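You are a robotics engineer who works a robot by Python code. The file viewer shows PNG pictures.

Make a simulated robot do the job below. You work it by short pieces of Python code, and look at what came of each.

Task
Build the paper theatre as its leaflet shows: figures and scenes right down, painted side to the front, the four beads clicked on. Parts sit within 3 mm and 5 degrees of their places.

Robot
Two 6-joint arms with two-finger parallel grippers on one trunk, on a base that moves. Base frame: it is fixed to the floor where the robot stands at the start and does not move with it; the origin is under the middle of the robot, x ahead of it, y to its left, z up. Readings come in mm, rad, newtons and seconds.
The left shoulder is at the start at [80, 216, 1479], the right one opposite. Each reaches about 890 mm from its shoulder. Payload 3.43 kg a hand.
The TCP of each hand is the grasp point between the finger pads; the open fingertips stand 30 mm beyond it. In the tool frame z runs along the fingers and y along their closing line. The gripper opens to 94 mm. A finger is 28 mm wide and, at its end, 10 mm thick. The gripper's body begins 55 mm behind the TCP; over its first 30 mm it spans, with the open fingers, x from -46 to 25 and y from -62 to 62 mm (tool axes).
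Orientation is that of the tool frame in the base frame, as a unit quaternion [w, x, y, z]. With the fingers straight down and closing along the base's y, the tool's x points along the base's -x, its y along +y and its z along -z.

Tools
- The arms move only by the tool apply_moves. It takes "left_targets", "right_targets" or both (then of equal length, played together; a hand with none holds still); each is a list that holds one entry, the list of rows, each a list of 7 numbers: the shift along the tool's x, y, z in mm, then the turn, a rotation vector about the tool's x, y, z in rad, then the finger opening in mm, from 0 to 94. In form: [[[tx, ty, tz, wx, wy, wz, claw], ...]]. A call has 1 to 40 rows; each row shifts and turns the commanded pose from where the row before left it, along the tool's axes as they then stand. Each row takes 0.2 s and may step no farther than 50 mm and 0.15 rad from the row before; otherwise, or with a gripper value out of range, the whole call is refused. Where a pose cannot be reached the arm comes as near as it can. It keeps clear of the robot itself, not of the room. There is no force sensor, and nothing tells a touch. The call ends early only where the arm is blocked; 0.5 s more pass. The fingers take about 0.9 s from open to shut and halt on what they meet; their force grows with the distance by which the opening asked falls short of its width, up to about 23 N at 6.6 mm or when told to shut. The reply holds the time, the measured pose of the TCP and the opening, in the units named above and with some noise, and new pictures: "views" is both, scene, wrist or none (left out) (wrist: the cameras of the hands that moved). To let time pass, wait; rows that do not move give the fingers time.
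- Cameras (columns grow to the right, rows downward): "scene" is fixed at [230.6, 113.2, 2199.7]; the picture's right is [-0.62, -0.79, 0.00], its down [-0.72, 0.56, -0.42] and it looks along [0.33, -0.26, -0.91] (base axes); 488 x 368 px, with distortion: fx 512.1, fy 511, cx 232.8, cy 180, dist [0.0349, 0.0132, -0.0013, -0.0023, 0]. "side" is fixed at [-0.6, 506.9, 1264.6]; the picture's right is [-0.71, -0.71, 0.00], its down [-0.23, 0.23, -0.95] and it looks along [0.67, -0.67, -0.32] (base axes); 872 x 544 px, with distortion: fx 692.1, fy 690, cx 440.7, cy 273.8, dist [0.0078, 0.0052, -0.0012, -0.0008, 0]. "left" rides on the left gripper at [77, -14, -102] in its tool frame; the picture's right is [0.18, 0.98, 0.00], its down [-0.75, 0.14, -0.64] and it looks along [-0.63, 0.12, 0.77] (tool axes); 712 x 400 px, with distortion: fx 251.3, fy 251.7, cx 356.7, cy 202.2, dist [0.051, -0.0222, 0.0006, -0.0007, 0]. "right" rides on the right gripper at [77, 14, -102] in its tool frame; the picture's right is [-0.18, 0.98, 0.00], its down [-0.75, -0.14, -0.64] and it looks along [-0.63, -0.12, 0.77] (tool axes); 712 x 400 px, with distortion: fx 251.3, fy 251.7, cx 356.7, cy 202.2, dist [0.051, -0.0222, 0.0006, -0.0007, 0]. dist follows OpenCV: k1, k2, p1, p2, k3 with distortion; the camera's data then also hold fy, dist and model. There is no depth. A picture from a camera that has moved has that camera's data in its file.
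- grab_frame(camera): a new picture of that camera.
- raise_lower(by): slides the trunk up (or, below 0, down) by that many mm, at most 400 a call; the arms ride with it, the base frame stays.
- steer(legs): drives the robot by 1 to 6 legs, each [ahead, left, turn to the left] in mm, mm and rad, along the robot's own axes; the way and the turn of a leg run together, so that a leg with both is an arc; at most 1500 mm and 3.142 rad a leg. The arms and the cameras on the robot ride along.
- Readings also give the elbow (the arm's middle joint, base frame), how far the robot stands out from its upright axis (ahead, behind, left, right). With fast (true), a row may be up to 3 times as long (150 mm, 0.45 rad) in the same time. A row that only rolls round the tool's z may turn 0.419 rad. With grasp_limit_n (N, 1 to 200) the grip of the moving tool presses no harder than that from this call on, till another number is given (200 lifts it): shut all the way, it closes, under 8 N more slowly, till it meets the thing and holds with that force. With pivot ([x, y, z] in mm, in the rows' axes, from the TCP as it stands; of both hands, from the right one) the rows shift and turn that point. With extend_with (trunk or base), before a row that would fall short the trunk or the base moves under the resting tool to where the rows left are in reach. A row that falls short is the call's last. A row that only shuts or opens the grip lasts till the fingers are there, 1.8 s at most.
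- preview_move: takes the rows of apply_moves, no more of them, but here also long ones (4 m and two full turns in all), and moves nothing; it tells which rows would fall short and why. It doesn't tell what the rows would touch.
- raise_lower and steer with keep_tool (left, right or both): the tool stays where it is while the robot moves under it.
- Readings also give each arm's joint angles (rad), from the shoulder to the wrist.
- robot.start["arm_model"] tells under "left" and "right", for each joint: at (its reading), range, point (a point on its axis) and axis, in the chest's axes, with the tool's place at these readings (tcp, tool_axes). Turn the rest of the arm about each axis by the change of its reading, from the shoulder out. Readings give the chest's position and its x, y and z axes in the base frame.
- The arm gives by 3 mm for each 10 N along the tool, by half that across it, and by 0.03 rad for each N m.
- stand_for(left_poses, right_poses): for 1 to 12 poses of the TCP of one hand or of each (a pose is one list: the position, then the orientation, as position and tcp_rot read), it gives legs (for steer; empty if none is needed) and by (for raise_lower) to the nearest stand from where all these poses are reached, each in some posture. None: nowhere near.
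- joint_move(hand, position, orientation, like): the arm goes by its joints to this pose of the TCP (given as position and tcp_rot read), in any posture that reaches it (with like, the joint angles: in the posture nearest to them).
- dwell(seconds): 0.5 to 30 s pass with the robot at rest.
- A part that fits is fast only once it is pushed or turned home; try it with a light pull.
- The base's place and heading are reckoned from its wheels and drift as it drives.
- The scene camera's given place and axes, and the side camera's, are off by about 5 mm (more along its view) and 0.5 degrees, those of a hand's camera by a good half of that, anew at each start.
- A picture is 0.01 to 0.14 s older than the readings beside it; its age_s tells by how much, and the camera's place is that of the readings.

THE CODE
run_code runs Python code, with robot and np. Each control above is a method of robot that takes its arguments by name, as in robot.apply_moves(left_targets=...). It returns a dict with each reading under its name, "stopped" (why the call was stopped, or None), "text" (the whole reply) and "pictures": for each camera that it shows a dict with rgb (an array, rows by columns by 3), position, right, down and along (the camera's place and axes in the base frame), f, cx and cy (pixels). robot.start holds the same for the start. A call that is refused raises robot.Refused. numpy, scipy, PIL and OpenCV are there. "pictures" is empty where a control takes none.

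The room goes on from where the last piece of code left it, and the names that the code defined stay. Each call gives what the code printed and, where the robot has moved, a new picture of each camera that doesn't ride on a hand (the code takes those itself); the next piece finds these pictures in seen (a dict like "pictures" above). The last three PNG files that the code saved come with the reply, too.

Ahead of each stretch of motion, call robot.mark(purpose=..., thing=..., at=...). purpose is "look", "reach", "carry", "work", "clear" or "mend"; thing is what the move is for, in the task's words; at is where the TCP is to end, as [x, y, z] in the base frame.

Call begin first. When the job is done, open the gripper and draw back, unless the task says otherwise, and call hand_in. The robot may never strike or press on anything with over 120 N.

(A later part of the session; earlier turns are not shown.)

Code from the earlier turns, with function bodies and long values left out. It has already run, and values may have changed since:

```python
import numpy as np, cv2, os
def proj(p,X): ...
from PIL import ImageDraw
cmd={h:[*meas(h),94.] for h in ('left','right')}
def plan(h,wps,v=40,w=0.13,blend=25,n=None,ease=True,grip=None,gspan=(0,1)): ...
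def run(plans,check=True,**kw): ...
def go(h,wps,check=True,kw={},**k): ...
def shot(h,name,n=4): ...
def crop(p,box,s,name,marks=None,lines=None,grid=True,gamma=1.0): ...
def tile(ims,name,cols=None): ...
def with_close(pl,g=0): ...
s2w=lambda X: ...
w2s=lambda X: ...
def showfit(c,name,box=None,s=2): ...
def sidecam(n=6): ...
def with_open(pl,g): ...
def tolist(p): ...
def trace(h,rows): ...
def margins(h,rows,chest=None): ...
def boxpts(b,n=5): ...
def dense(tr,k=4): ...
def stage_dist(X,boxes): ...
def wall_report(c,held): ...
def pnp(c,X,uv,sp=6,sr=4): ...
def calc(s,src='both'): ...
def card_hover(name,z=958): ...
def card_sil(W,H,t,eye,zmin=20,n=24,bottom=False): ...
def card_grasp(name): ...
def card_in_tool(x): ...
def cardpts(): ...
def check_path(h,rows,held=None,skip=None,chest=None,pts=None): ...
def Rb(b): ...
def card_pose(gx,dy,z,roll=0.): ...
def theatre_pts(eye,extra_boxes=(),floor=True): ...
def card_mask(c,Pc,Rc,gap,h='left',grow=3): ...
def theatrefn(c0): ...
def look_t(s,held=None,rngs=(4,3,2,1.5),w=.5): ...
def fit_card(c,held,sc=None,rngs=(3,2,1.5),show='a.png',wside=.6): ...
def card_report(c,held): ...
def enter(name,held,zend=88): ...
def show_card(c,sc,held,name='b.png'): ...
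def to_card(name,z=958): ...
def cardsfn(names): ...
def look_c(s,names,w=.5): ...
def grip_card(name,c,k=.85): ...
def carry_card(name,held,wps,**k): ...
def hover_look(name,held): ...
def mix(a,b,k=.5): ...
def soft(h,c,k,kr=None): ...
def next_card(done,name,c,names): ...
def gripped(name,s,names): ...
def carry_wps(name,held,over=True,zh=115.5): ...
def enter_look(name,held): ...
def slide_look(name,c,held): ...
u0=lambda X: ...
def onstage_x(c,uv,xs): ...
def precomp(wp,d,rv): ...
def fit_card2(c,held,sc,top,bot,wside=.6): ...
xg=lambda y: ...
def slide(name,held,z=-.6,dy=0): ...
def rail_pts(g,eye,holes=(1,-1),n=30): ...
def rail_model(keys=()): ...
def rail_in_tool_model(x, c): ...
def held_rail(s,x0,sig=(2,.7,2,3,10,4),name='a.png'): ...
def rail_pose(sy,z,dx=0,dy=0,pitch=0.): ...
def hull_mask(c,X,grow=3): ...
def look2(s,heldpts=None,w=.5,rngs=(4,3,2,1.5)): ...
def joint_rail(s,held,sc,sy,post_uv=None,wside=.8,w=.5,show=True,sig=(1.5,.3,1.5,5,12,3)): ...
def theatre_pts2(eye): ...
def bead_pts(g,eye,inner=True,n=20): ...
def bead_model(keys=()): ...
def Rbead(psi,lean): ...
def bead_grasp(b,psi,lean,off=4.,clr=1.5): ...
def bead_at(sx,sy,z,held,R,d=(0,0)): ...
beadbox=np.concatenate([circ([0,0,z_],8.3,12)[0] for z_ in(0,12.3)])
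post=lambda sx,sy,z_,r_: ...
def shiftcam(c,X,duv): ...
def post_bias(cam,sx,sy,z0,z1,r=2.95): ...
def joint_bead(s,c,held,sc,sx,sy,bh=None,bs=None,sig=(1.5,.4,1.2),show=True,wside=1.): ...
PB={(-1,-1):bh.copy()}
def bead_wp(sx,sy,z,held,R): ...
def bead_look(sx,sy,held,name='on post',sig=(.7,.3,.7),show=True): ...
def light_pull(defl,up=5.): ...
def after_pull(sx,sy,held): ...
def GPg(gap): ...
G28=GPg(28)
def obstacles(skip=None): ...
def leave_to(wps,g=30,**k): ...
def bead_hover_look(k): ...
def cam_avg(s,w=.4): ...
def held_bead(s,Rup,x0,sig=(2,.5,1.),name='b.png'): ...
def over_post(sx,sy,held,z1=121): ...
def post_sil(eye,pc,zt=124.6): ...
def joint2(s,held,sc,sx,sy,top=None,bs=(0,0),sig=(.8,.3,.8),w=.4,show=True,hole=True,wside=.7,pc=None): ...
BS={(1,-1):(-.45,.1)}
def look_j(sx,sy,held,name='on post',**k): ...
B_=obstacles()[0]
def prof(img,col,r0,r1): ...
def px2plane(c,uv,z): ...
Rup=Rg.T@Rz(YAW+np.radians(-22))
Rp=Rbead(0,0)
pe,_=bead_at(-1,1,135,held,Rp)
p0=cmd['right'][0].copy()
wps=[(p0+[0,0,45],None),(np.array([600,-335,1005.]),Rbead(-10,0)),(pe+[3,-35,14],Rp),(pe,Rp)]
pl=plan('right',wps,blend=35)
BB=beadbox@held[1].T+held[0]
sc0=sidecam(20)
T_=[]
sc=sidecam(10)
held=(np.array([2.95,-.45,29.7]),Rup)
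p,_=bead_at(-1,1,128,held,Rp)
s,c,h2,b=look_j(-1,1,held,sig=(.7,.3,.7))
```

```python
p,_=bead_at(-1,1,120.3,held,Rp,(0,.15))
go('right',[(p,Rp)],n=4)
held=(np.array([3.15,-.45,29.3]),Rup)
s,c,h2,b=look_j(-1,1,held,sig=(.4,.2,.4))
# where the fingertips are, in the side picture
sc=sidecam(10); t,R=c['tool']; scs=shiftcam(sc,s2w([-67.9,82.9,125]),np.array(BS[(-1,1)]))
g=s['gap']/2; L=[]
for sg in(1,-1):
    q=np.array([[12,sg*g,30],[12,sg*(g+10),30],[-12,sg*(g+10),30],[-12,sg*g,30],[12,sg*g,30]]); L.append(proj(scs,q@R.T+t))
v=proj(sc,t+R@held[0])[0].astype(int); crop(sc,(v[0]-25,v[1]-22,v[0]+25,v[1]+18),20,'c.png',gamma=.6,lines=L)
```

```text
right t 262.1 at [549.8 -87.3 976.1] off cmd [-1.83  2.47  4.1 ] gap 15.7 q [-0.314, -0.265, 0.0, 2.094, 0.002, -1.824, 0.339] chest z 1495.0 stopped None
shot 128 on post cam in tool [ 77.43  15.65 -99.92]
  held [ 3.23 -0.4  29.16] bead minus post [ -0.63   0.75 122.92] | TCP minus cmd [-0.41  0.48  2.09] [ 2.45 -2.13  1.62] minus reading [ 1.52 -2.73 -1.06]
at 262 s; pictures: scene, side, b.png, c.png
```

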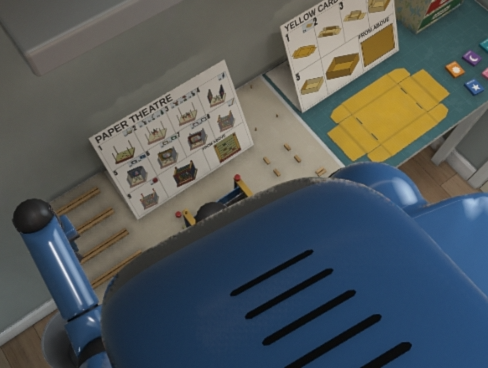

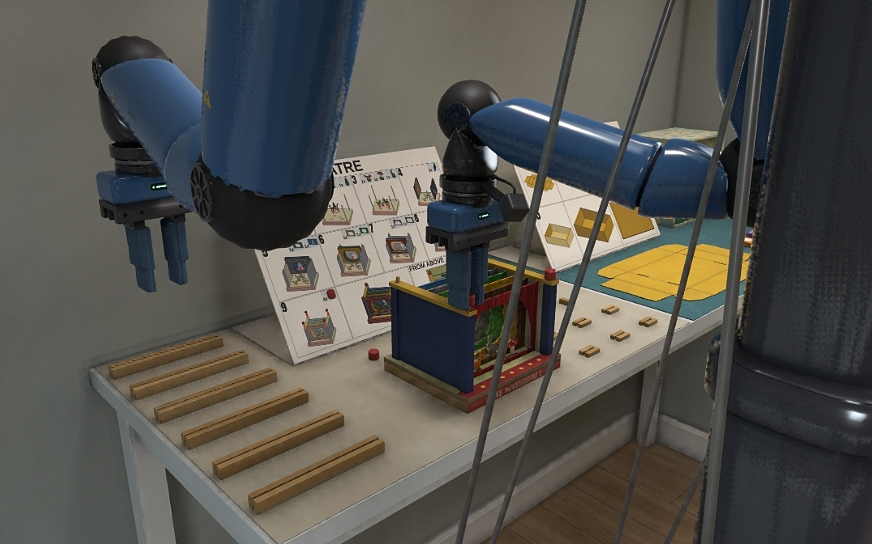

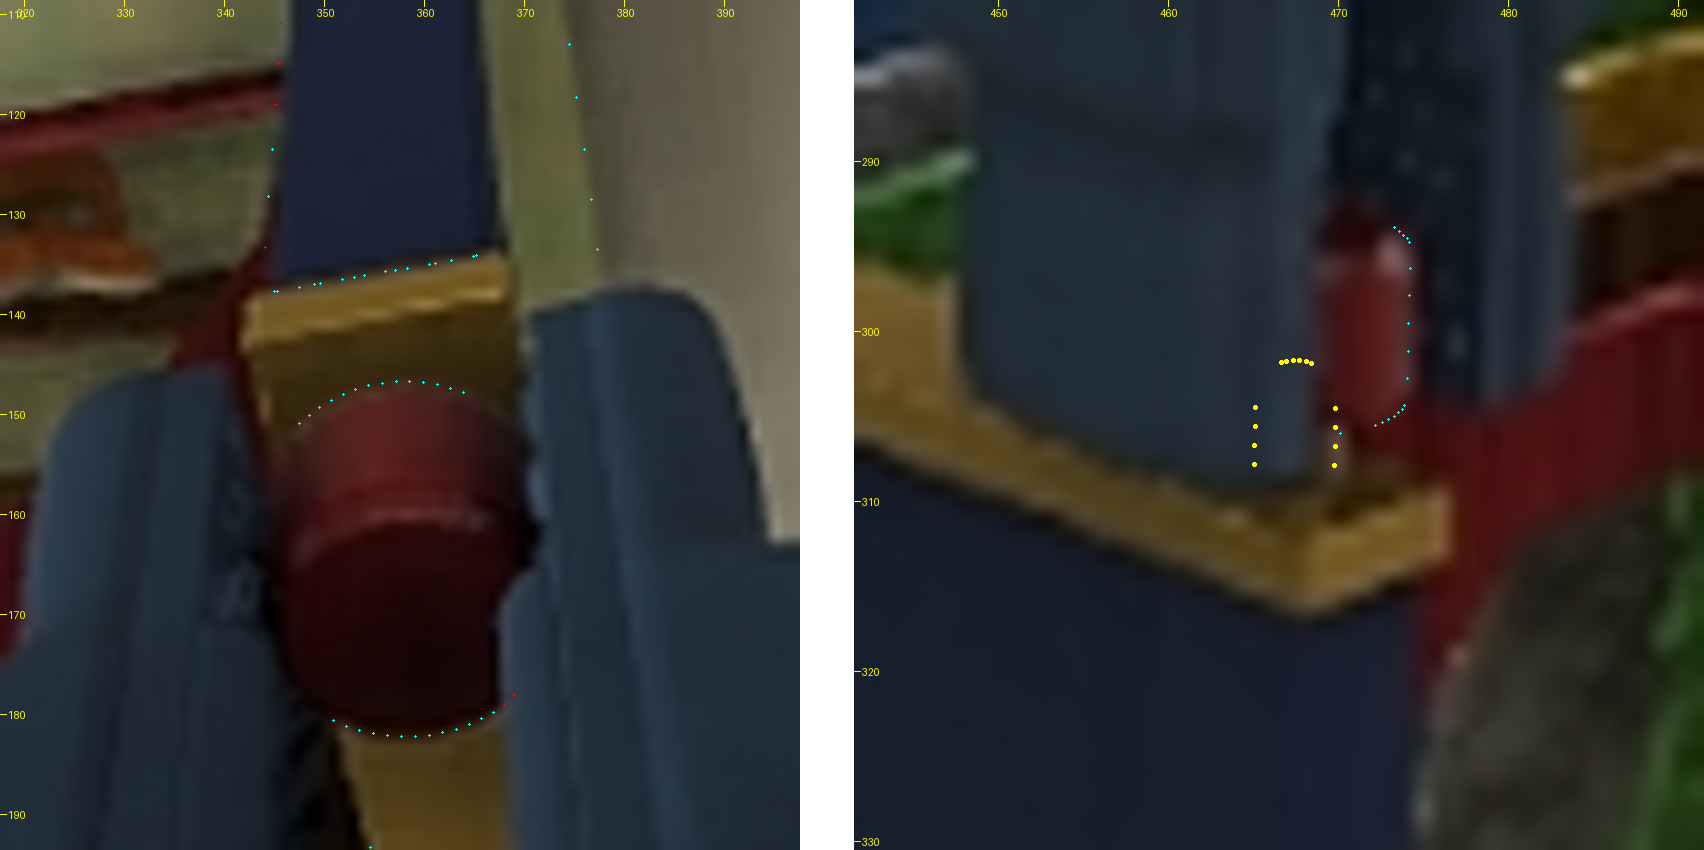

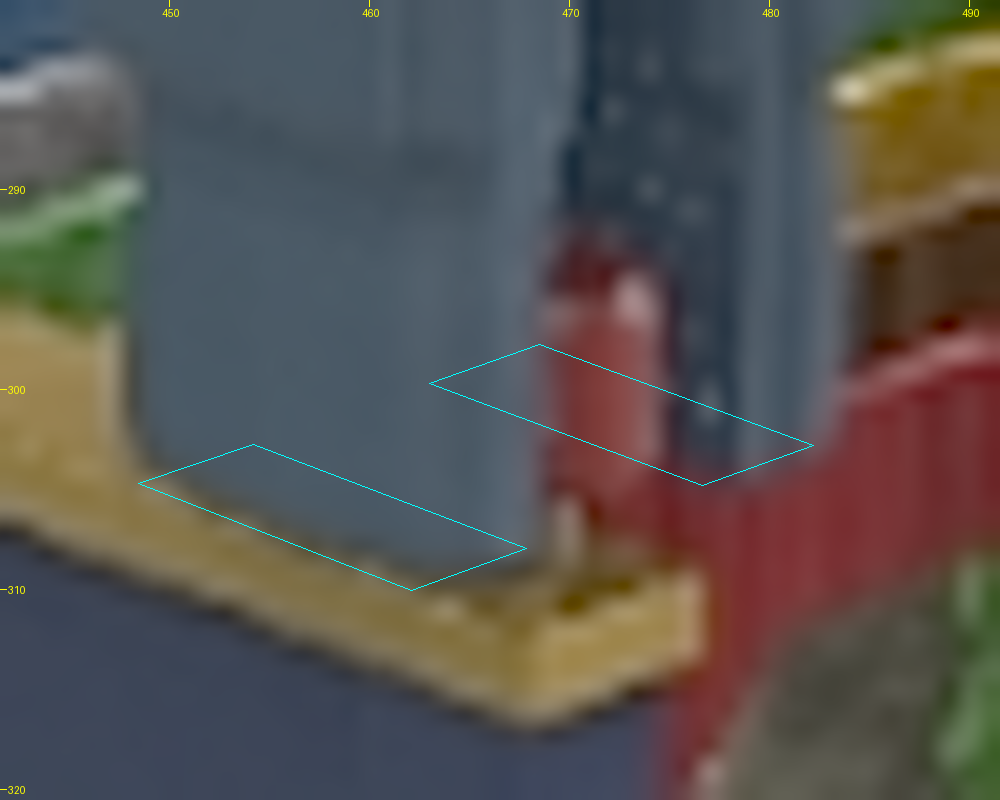

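```python
p,_=bead_at(-1,1,110.8,held,Rp,(0.35,-0.25))
robot.mark(purpose='work',thing='bead',at=tolist(p+[0,0,5.5]))
go('right',[(p,None)],v=2.5)
s,c,h2,b=look_j(-1,1,held,name='pressed',sig=(.4,.2,.4),hole=False)
```

```text
right t 263.4 at [550.4 -88.2 969.5] off cmd [-1.77  1.99  7.4 ] gap 15.7 q [-0.305, -0.262, 0.0, 2.072, 0.005, -1.81, 0.33] chest z 1493.6 stopped None
shot 129 pressed cam in tool [  77.84   14.61 -102.75]
  held [ 3.48 -0.43 29.59] bead minus post [ -0.66  -0.2  116.19] | TCP minus cmd [-0.68 -0.07  5.68] [ 3.73 -0.18  2.31] minus reading [ 1.52 -2.28 -2.09]
at 263 s; pictures: scene, side, b.png
```

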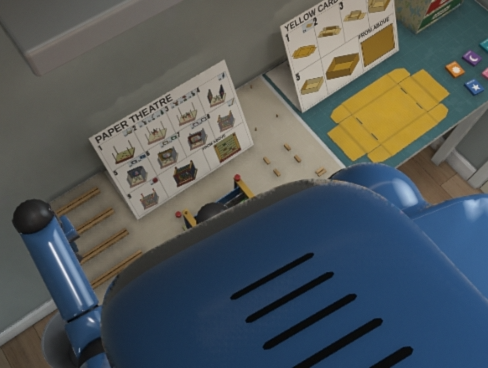

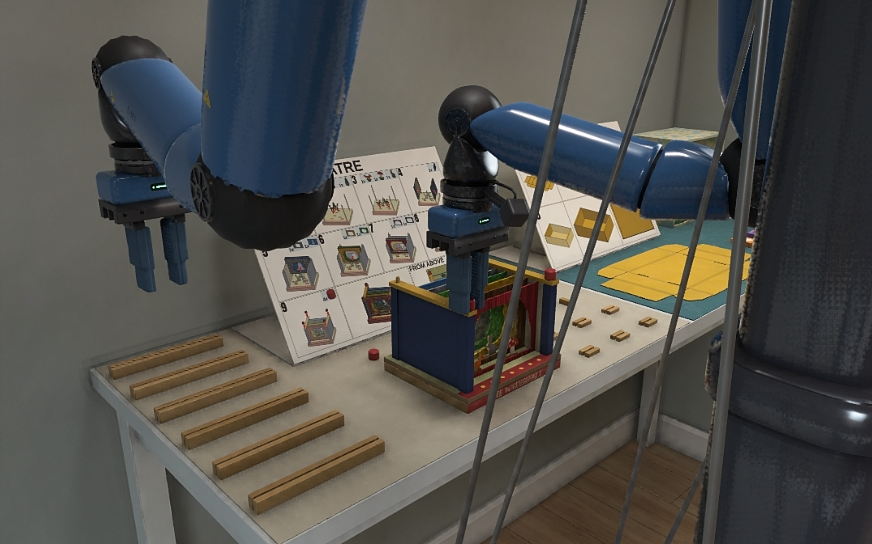

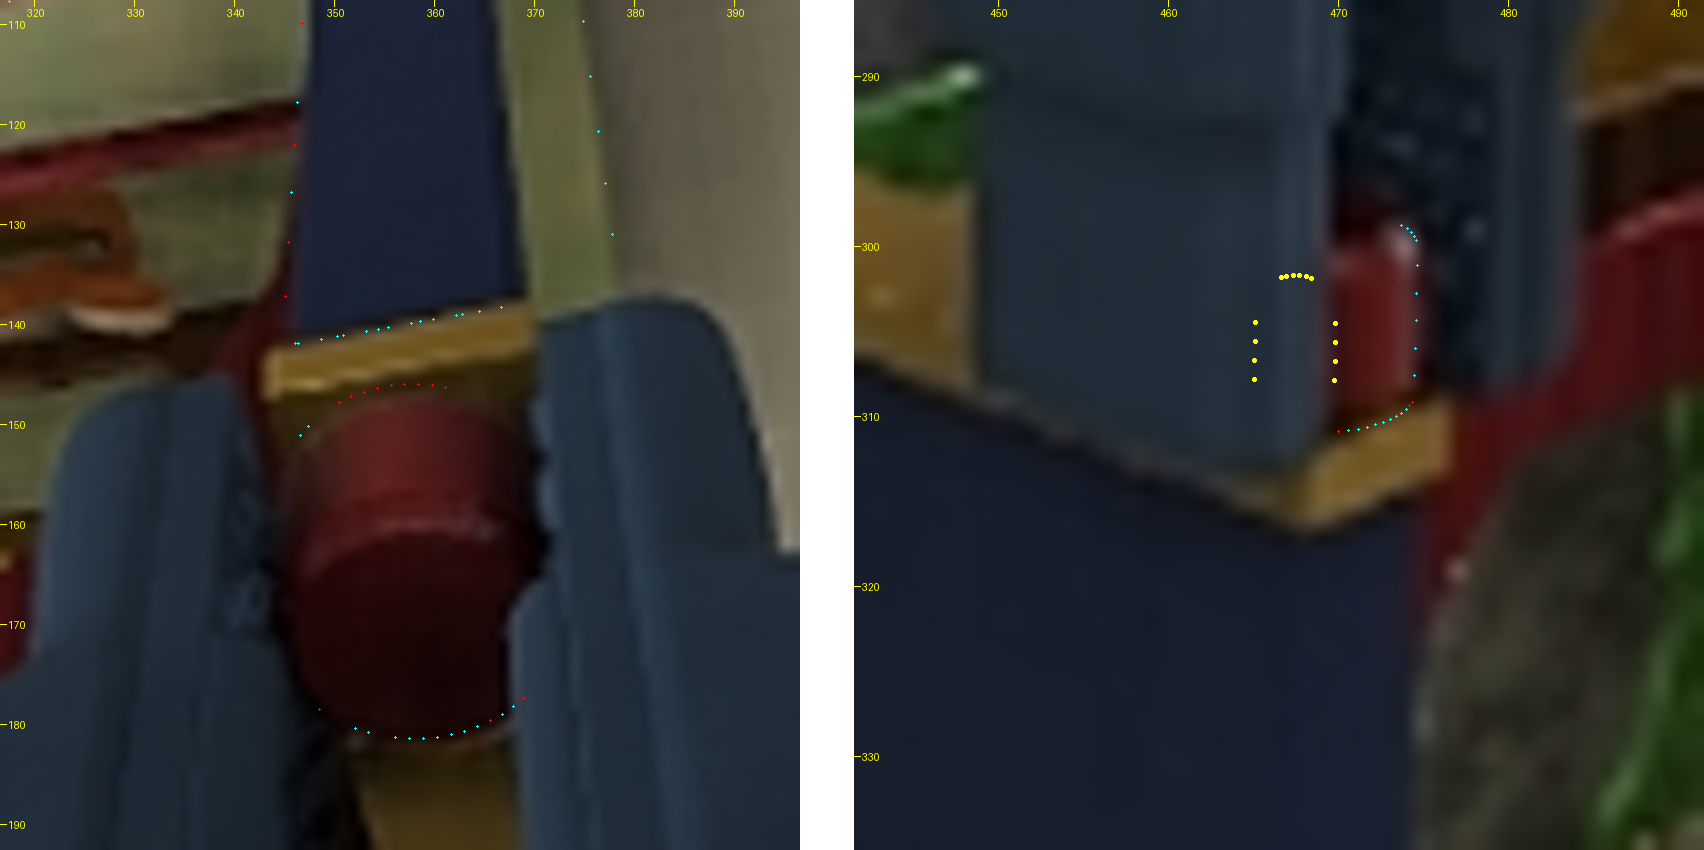

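```python
light_pull(5.3)
s,c=after_pull(-1,1,held)
```

```text
right t 264.3 at [550.3 -89.4 971.9] off cmd [-1.87  0.79  4.5 ] gap 15.7 q [-0.309, -0.262, 0.0, 2.075, 0.0, -1.817, 0.332] chest z 1494.0 stopped None
right t 265.5 at [550.3 -87.7 975.7] off cmd [-1.87  2.49  3.3 ] gap 16.3 q [-0.309, -0.26, 0.0, 2.091, 0.0, -1.833, 0.333] chest z 1494.1 stopped None
shot 130 pulled cam in tool [  76.11   13.33 -101.3 ]
fit d [ 0.87  1.01  0.82 -2.49  2.46 -1.32] n 253 med err 0.13 inl 0.91
  TCP [-64.48  83.22 152.09] minus cmd [-0.08  0.12  1.69] [-2.43  3.2   1.71] minus reading [ 1.49 -2.11 -1.15]
at 266 s; pictures: scene, side, b.png
```

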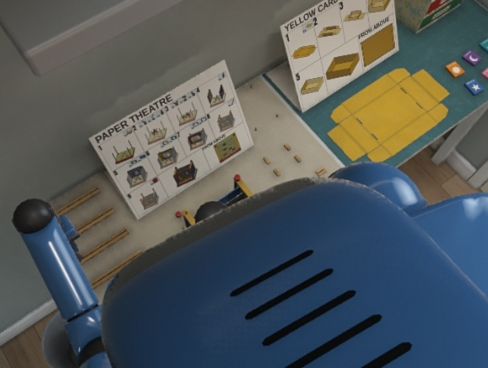

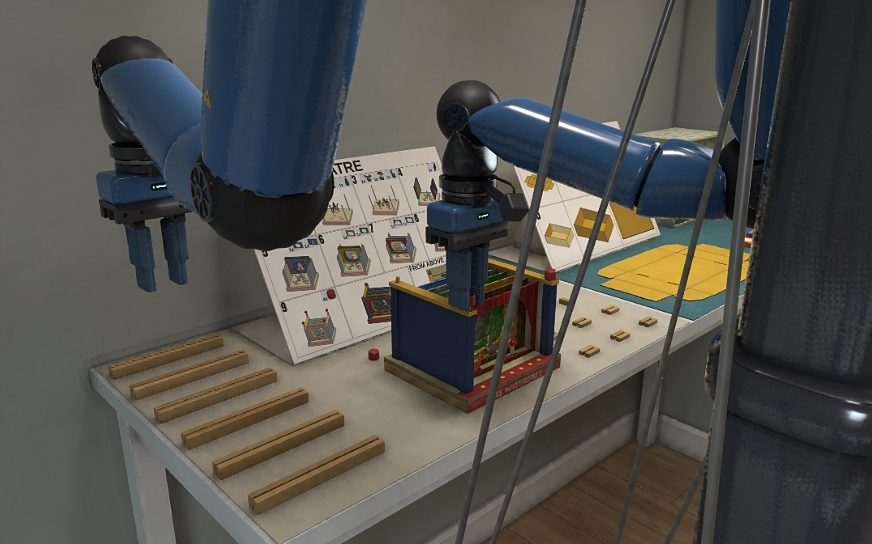

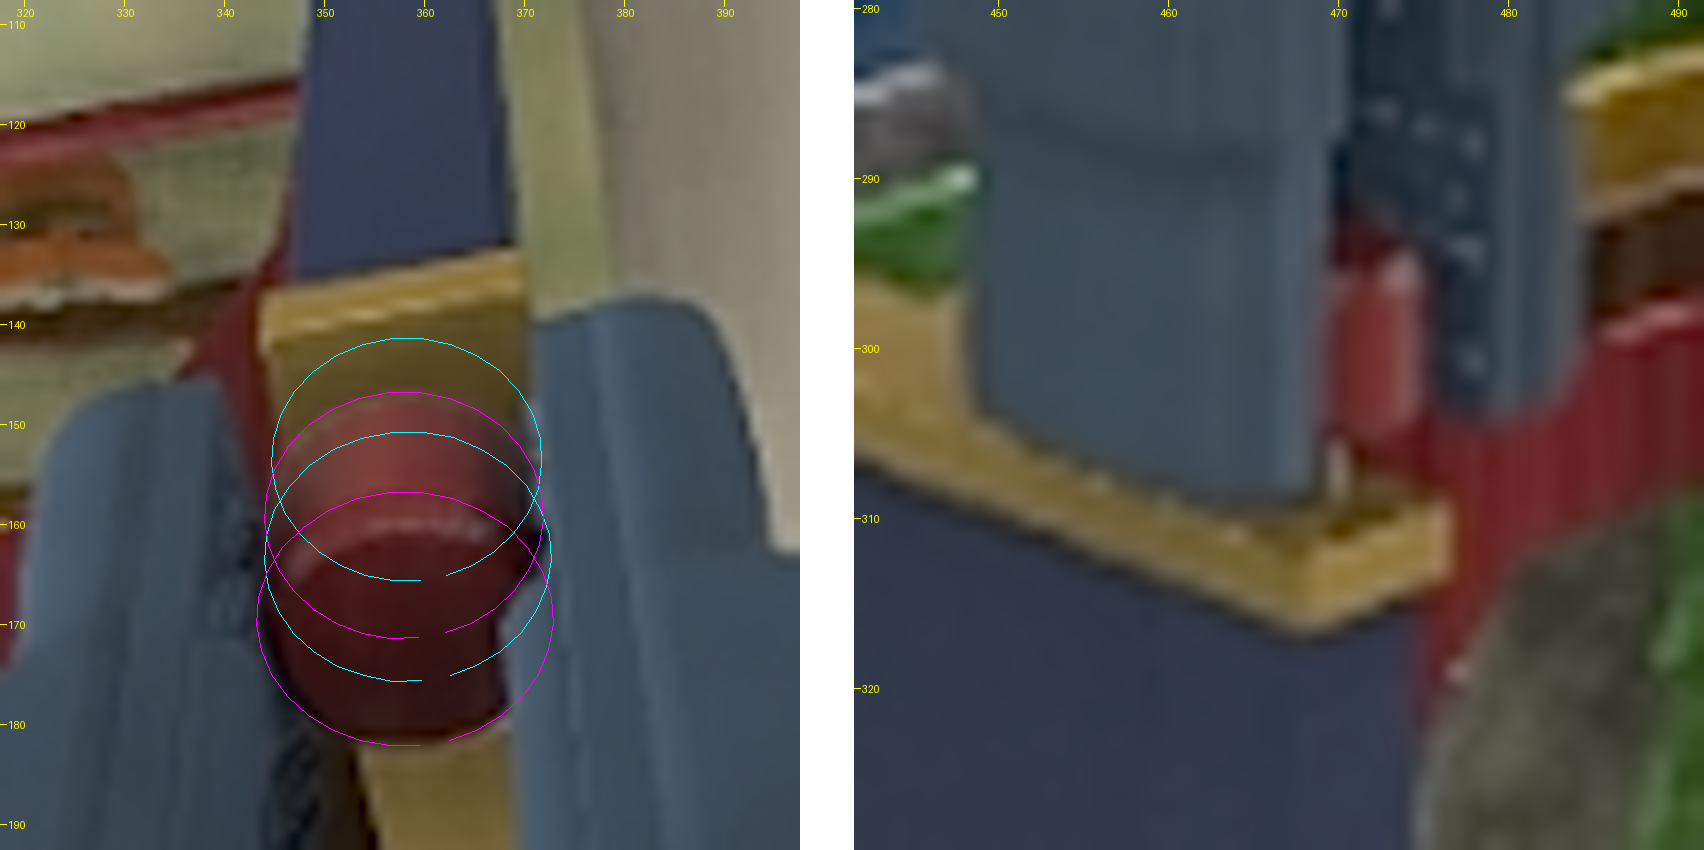

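```python
p=cmd['right'][0]+[0,0,-1.8]
robot.mark(purpose='mend',thing='bead',at=tolist(p))
pl=plan('right',[(p,None)],n=1)
run({'right':with_close(pl,21)})
s=shot('right','bead4 loose',n=6); sc=sidecam(10)
c=look2(s,np.r_[beadbox,beadbox-[0,0,7]]@held[1].T+held[0])
t,R=c['tool']; hg=(R.T@(s2w([-67.9,82.9,118])-t),Rup); print(hg[0])
c,h2,b=joint2(s,hg,sc,-1,1,bs=BS[(-1,1)],sig=(1.5,.7,2),hole=False)
```

```text
right t 266.4 at [551.6 -88.1 974.1] off cmd [-0.57  2.09  3.5 ] gap 21.2 q [-0.309, -0.26, 0.0, 2.084, 0.0, -1.827, 0.333] chest z 1494.1 stopped None
shot 131 bead4 loose cam in tool [ 77.43  14.3  -99.95]
fit d [ 0.89  0.96  0.79 -2.6   3.45 -1.5 ] n 251 med err 0.12 inl 0.91
  TCP [-64.18  83.18 149.99] minus cmd [0.22 0.08 1.39] [-2.94  4.63  1.63] minus reading [ 1.03 -2.19 -1.06]
[ 3.58 -0.17 32.01]
  held [ 2.74 -0.03 34.44] bead minus post [  0.85  -0.05 115.29] | TCP minus cmd [ 0.24 -0.09  1.12] [-3.36  4.26  1.97] minus reading [ 1.04 -2.36 -1.34]
at 266 s; pictures: scene, side, b.png
```

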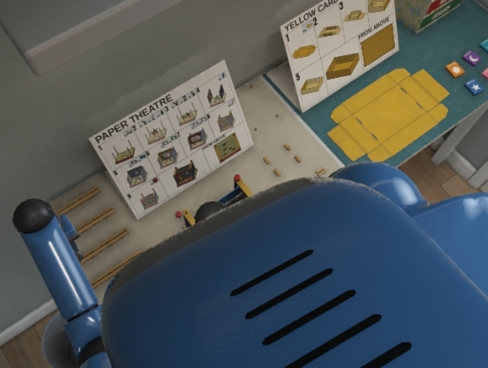

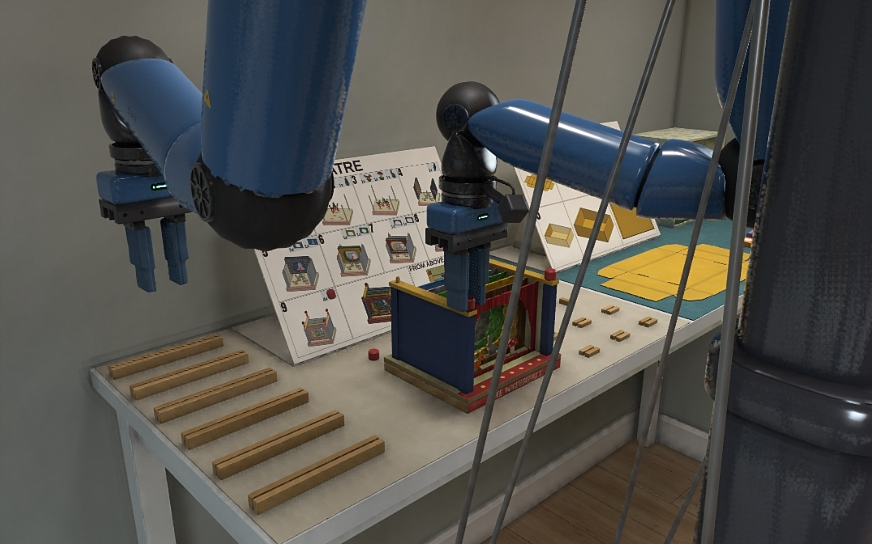

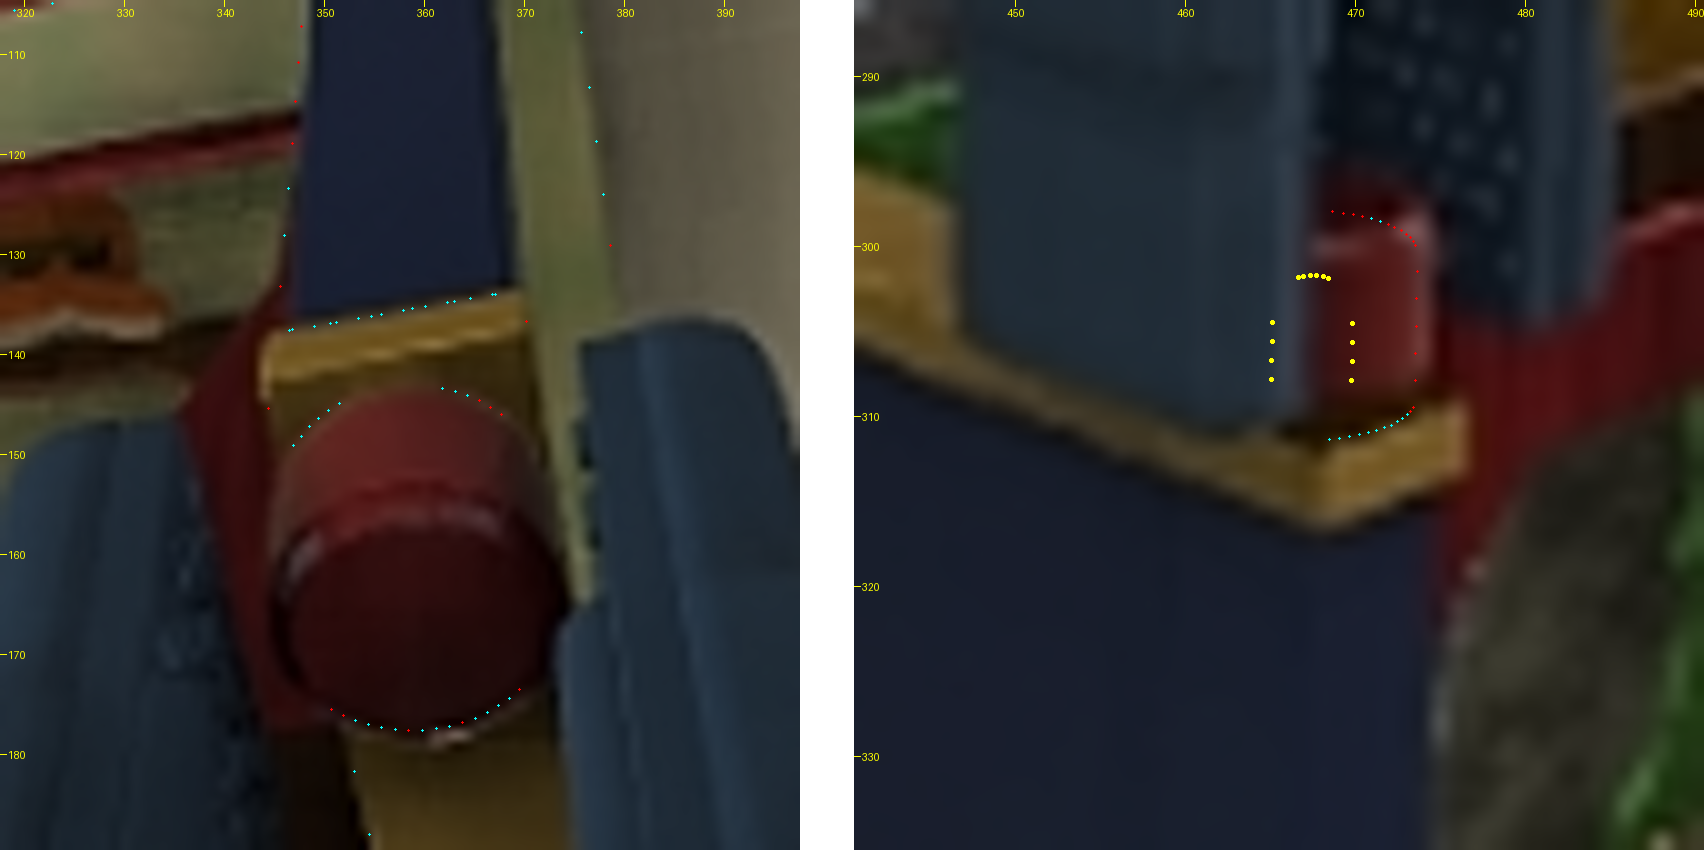

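```python
held=(np.array([3.6,-.35,32.1]),Rup)
soft('right',c,.6)
p,_=bead_at(-1,1,127.3,held,Rp)
robot.mark(purpose='mend',thing='bead',at=tolist(p))
cmd['right'][2]=0.
pl=plan('right',[(p,Rp)],n=3)
run({'right':with_open(pl,0)},grasp_limit_n=200)
s,c,h2,b=look_j(-1,1,held,sig=(.7,.3,.7))
```

```text
right t 268.0 at [550.8 -87.9 984.6] off cmd [-1.48  2.14  3.2 ] gap 15.8 q [-0.309, -0.255, 0.0, 2.114, 0.0, -1.862, 0.333] chest z 1494.1 stopped None
shot 132 on post cam in tool [  77.92   13.79 -100.44]
  held [ 3.1  -0.37 31.16] bead minus post [  0.16  -0.3  129.52] | TCP minus cmd [-0.21 -0.21  1.26] [-1.71  4.21  2.44] minus reading [ 1.75 -2.3  -1.13]
at 268 s; pictures: scene, side, b.png
```

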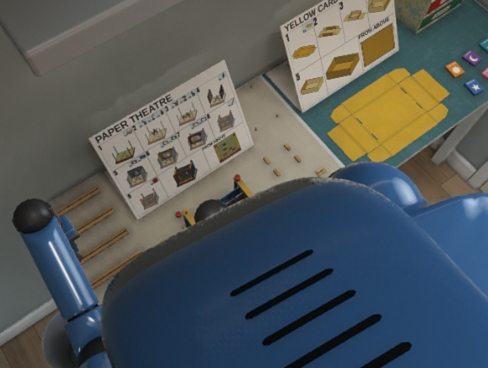

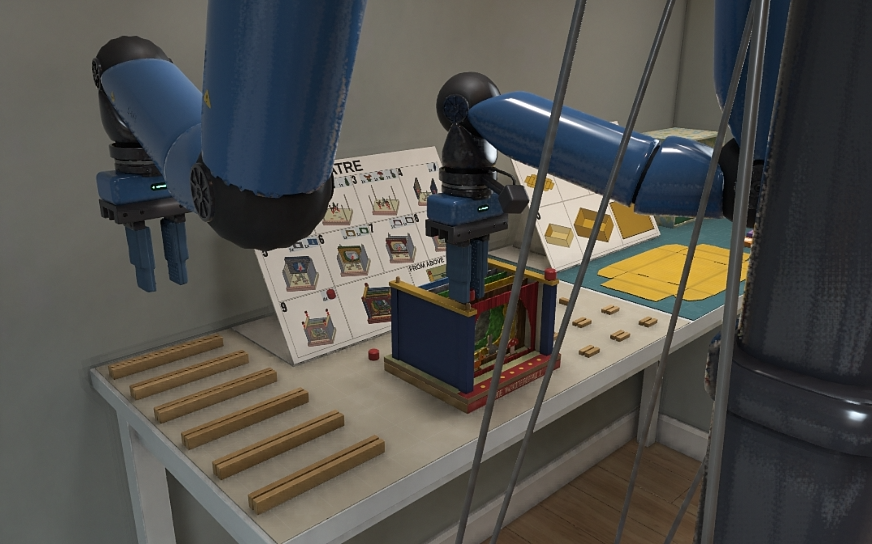

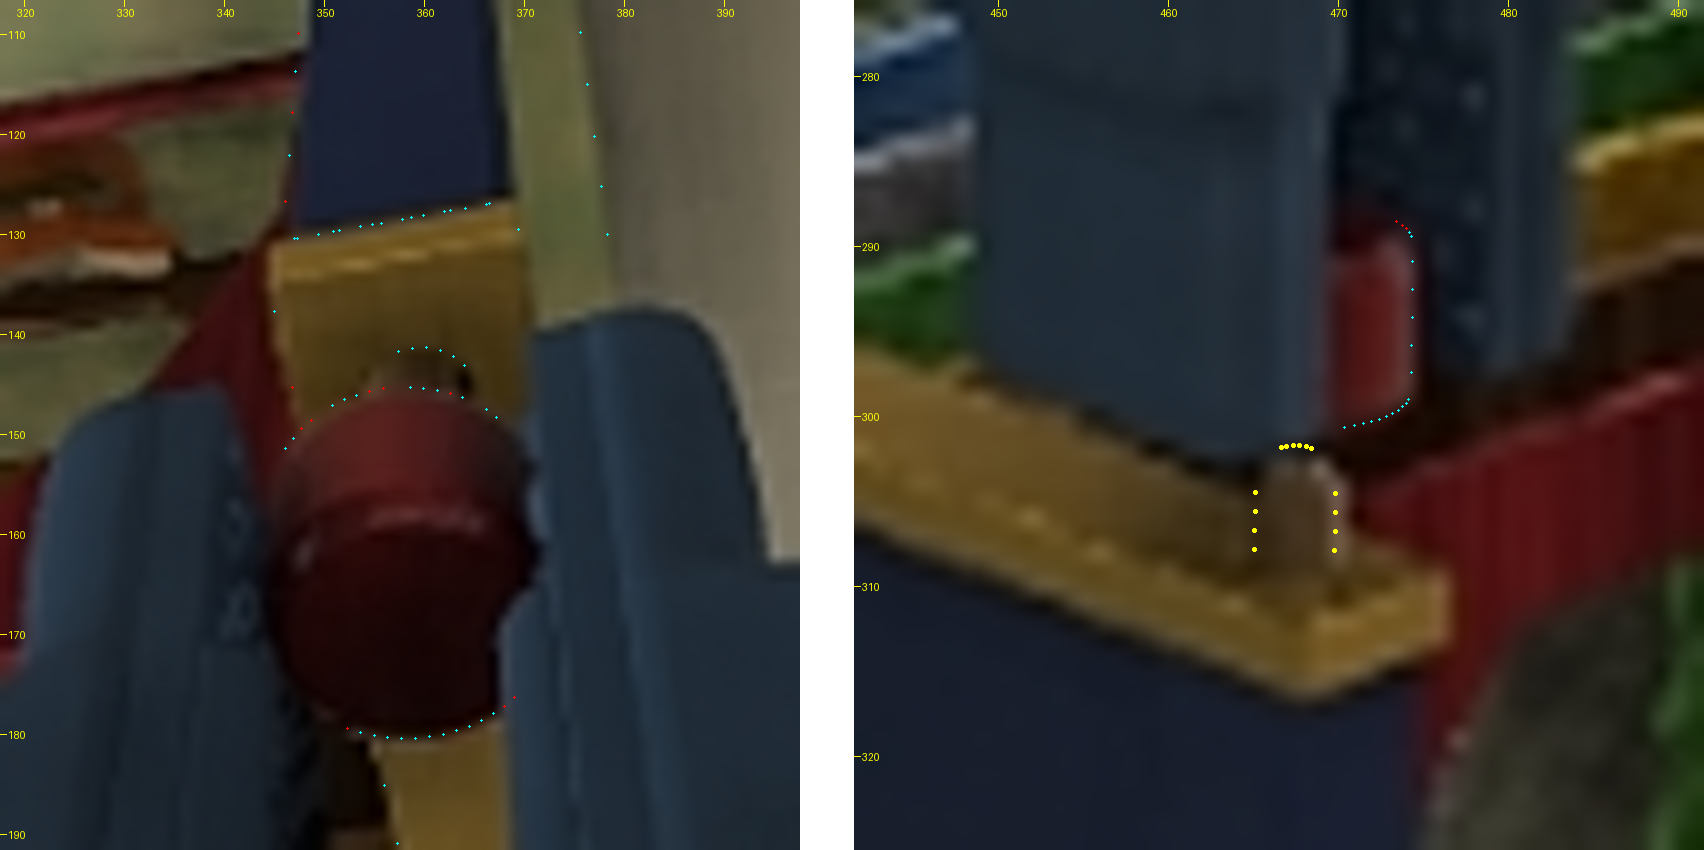

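```python
held=h2
soft('right',c,.8)
p,_=bead_at(-1,1,120.3,held,Rp,(0.1,-.15))
robot.mark(purpose='carry',thing='bead',at=tolist(p))
go('right',[(p,Rp)],n=4)
s,c,h2,b=look_j(-1,1,held,sig=(.3,.2,.3))
```

```text
right t 269.3 at [550.9 -88.6 975. ] off cmd [-0.97  1.56  1.54] gap 15.8 q [-0.305, -0.264, 0.0, 2.091, 0.007, -1.824, 0.332] chest z 1494.0 stopped None
shot 133 on post cam in tool [  78.63   16.24 -101.22]
  held [ 3.03 -0.38 31.33] bead minus post [ -0.05   0.12 119.74] | TCP minus cmd [-0.19  0.16 -0.4 ] [3.86 0.53 2.03] minus reading [ 1.59 -2.48 -1.54]
at 269 s; pictures: scene, side, b.png
```

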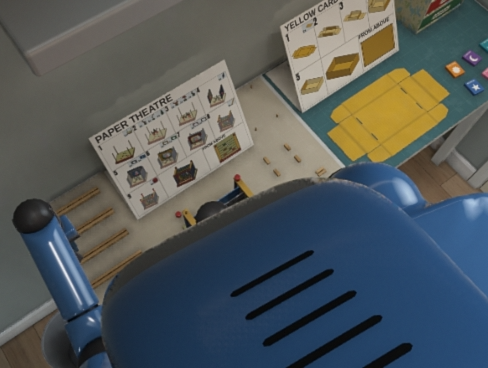

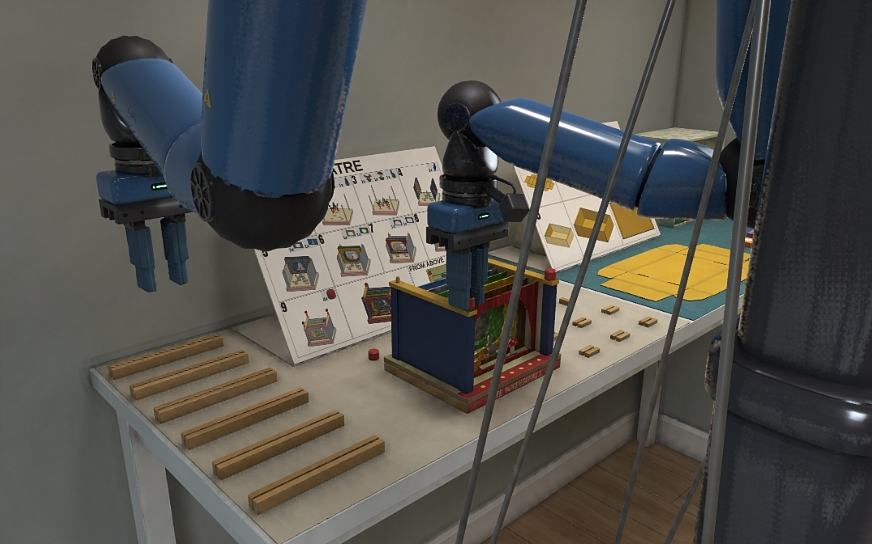

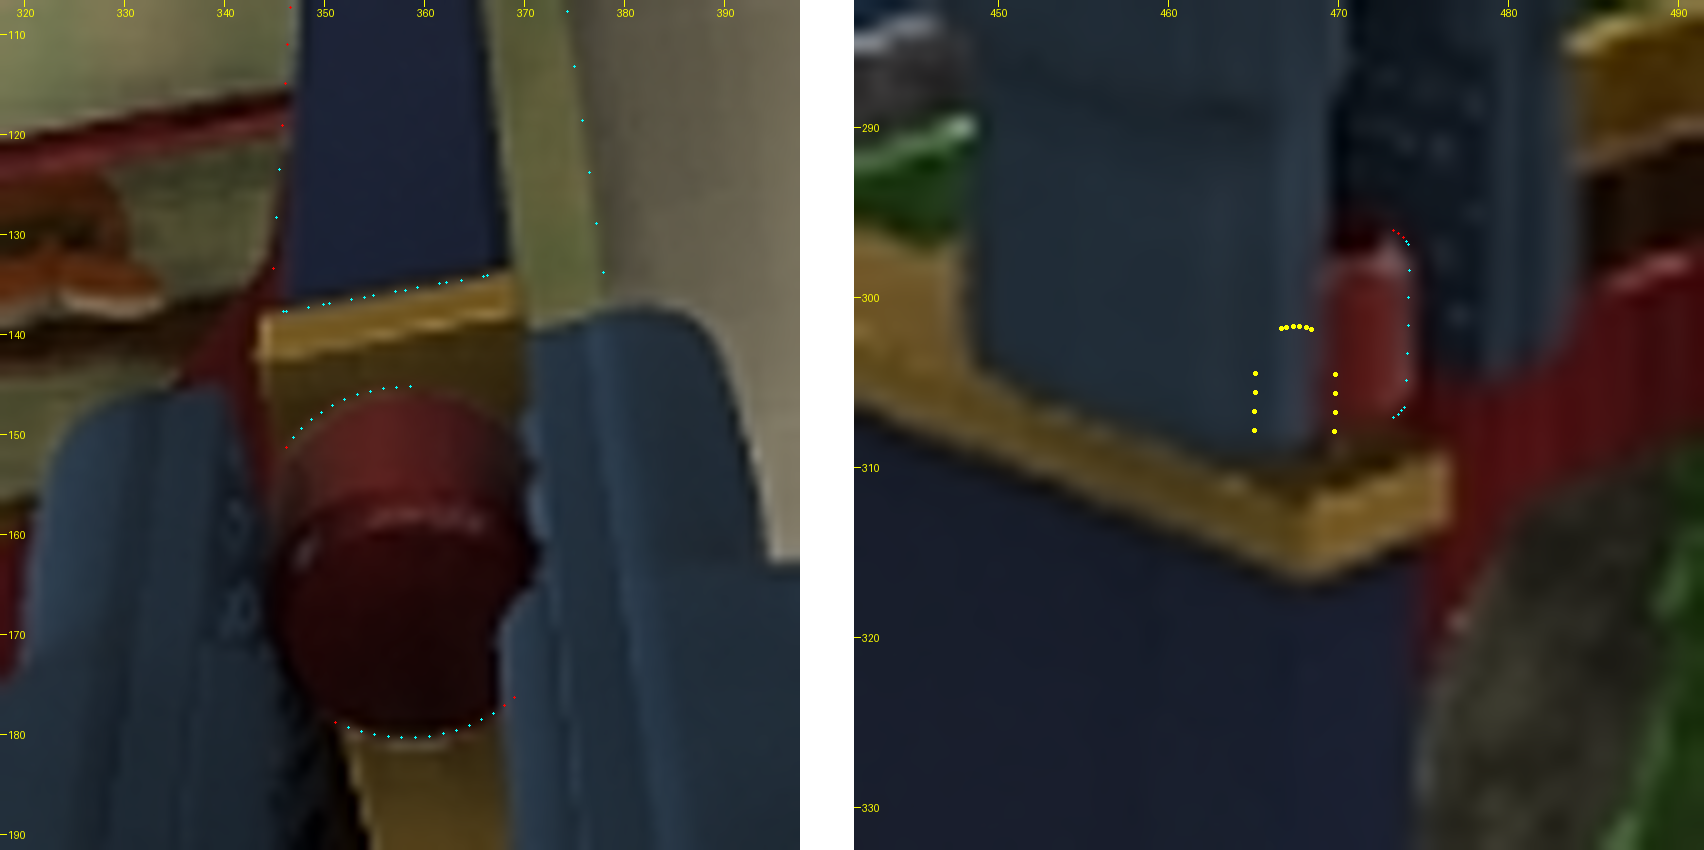

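```python
p,_=bead_at(-1,1,110.8,held,Rp,(0.1,-0.15))
robot.mark(purpose='work',thing='bead',at=tolist(p+[0,0,5.5]))
go('right',[(p,None)],v=2.5)
s,c,h2,b=look_j(-1,1,held,name='pressed',sig=(.3,.2,.3),hole=False)
```

```text
right t 270.8 at [549.7 -88.  970.9] off cmd [-2.17  2.16  6.94] gap 15.8 q [-0.304, -0.264, 0.0, 2.073, 0.007, -1.806, 0.328] chest z 1494.8 stopped None
shot 134 pressed cam in tool [  77.11   15.16 -100.88]
  held [ 3.47 -0.45 30.88] bead minus post [ -0.74   0.09 115.59] | TCP minus cmd [-0.52  0.17  4.51] [ 5.28 -1.9   3.93] minus reading [ 1.78 -2.38 -1.83]
at 271 s; pictures: scene, side, b.png
```

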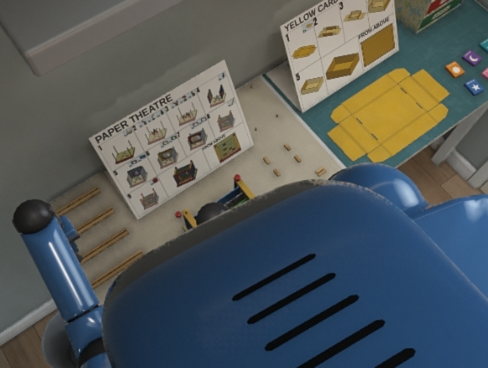

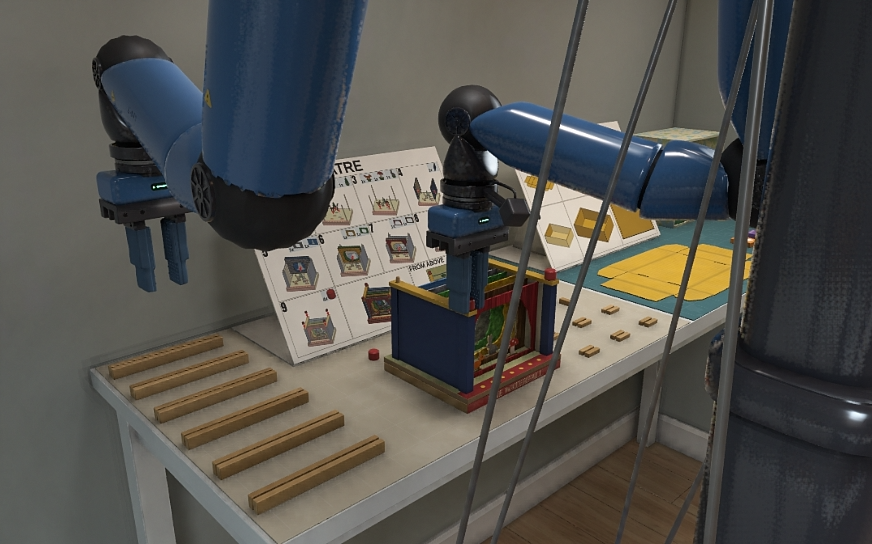

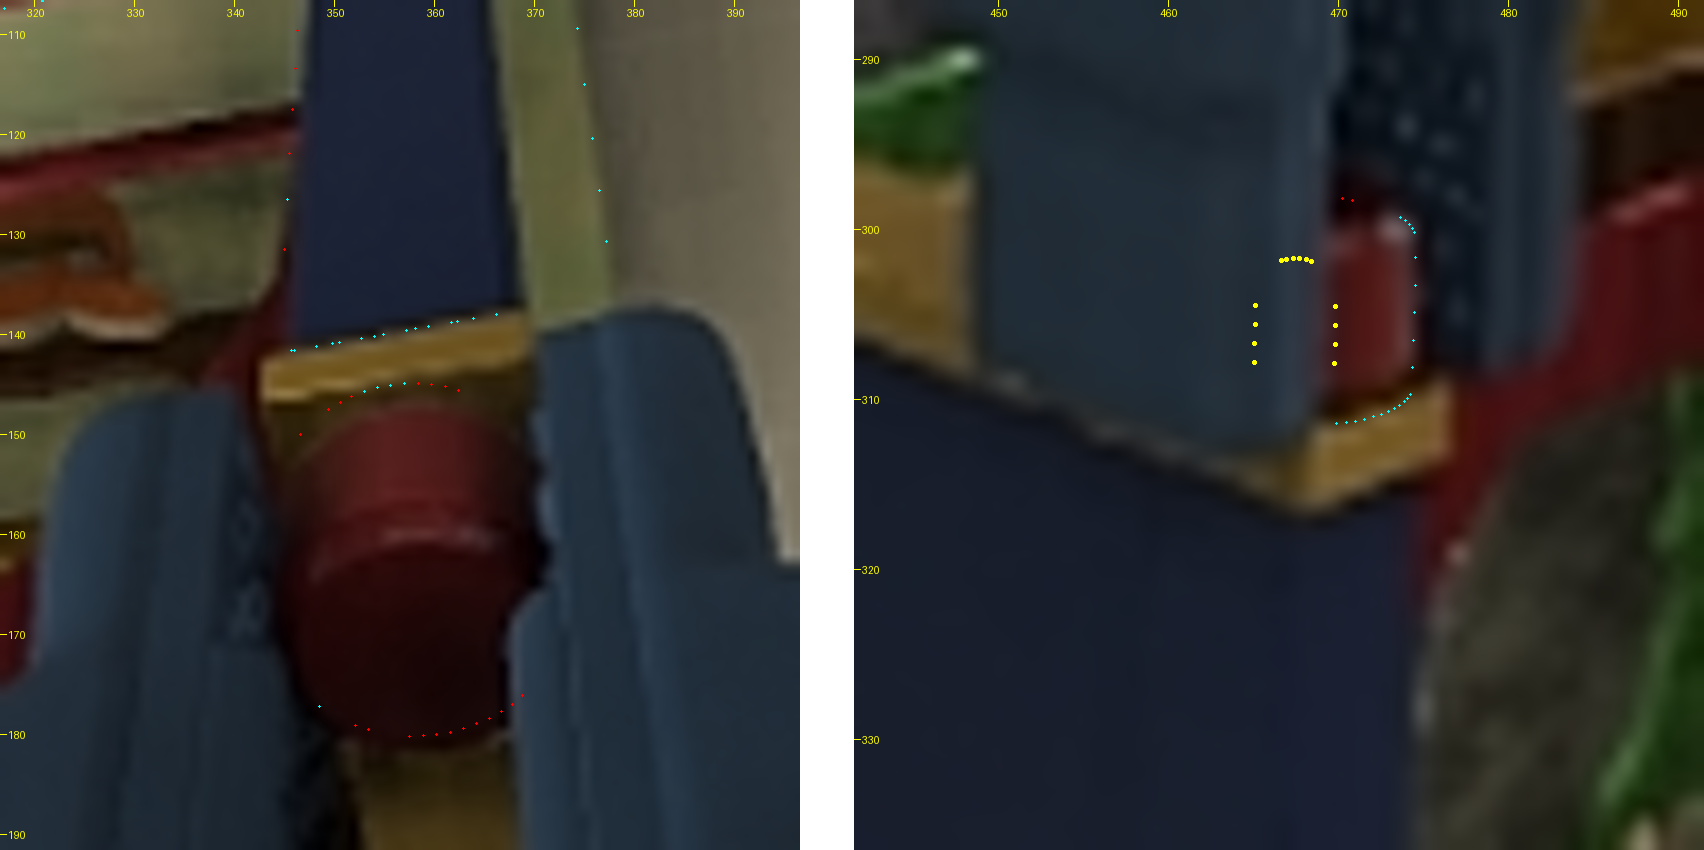

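```python
held=(np.array([3.4,-.4,29.7]),Rup)
light_pull(4.6)
s,c=after_pull(-1,1,held)
```

```text
right t 271.4 at [549.8 -87.9 970.9] off cmd [-2.07  2.26  2.34] gap 15.7 q [-0.307, -0.267, 0.0, 2.079, 0.005, -1.808, 0.332] chest z 1494.9 stopped None
right t 273.1 at [551.1 -87.  973.5] off cmd [-0.77  3.16 -0.06] gap 16.7 q [-0.312, -0.267, 0.0, 2.089, -0.002, -1.815, 0.337] chest z 1495.1 stopped None
shot 135 pulled cam in tool [  79.65   15.24 -100.81]
fit d [ 0.5   0.39 -1.16 -2.37 -3.03 -1.06] n 252 med err 0.12 inl 0.92
  TCP [-64.86  83.46 149.93] minus cmd [-0.16  0.34 -1.63] [-1.48 -6.97  1.75] minus reading [ 1.93 -3.5  -0.95]
at 273 s; pictures: scene, side, b.png
```

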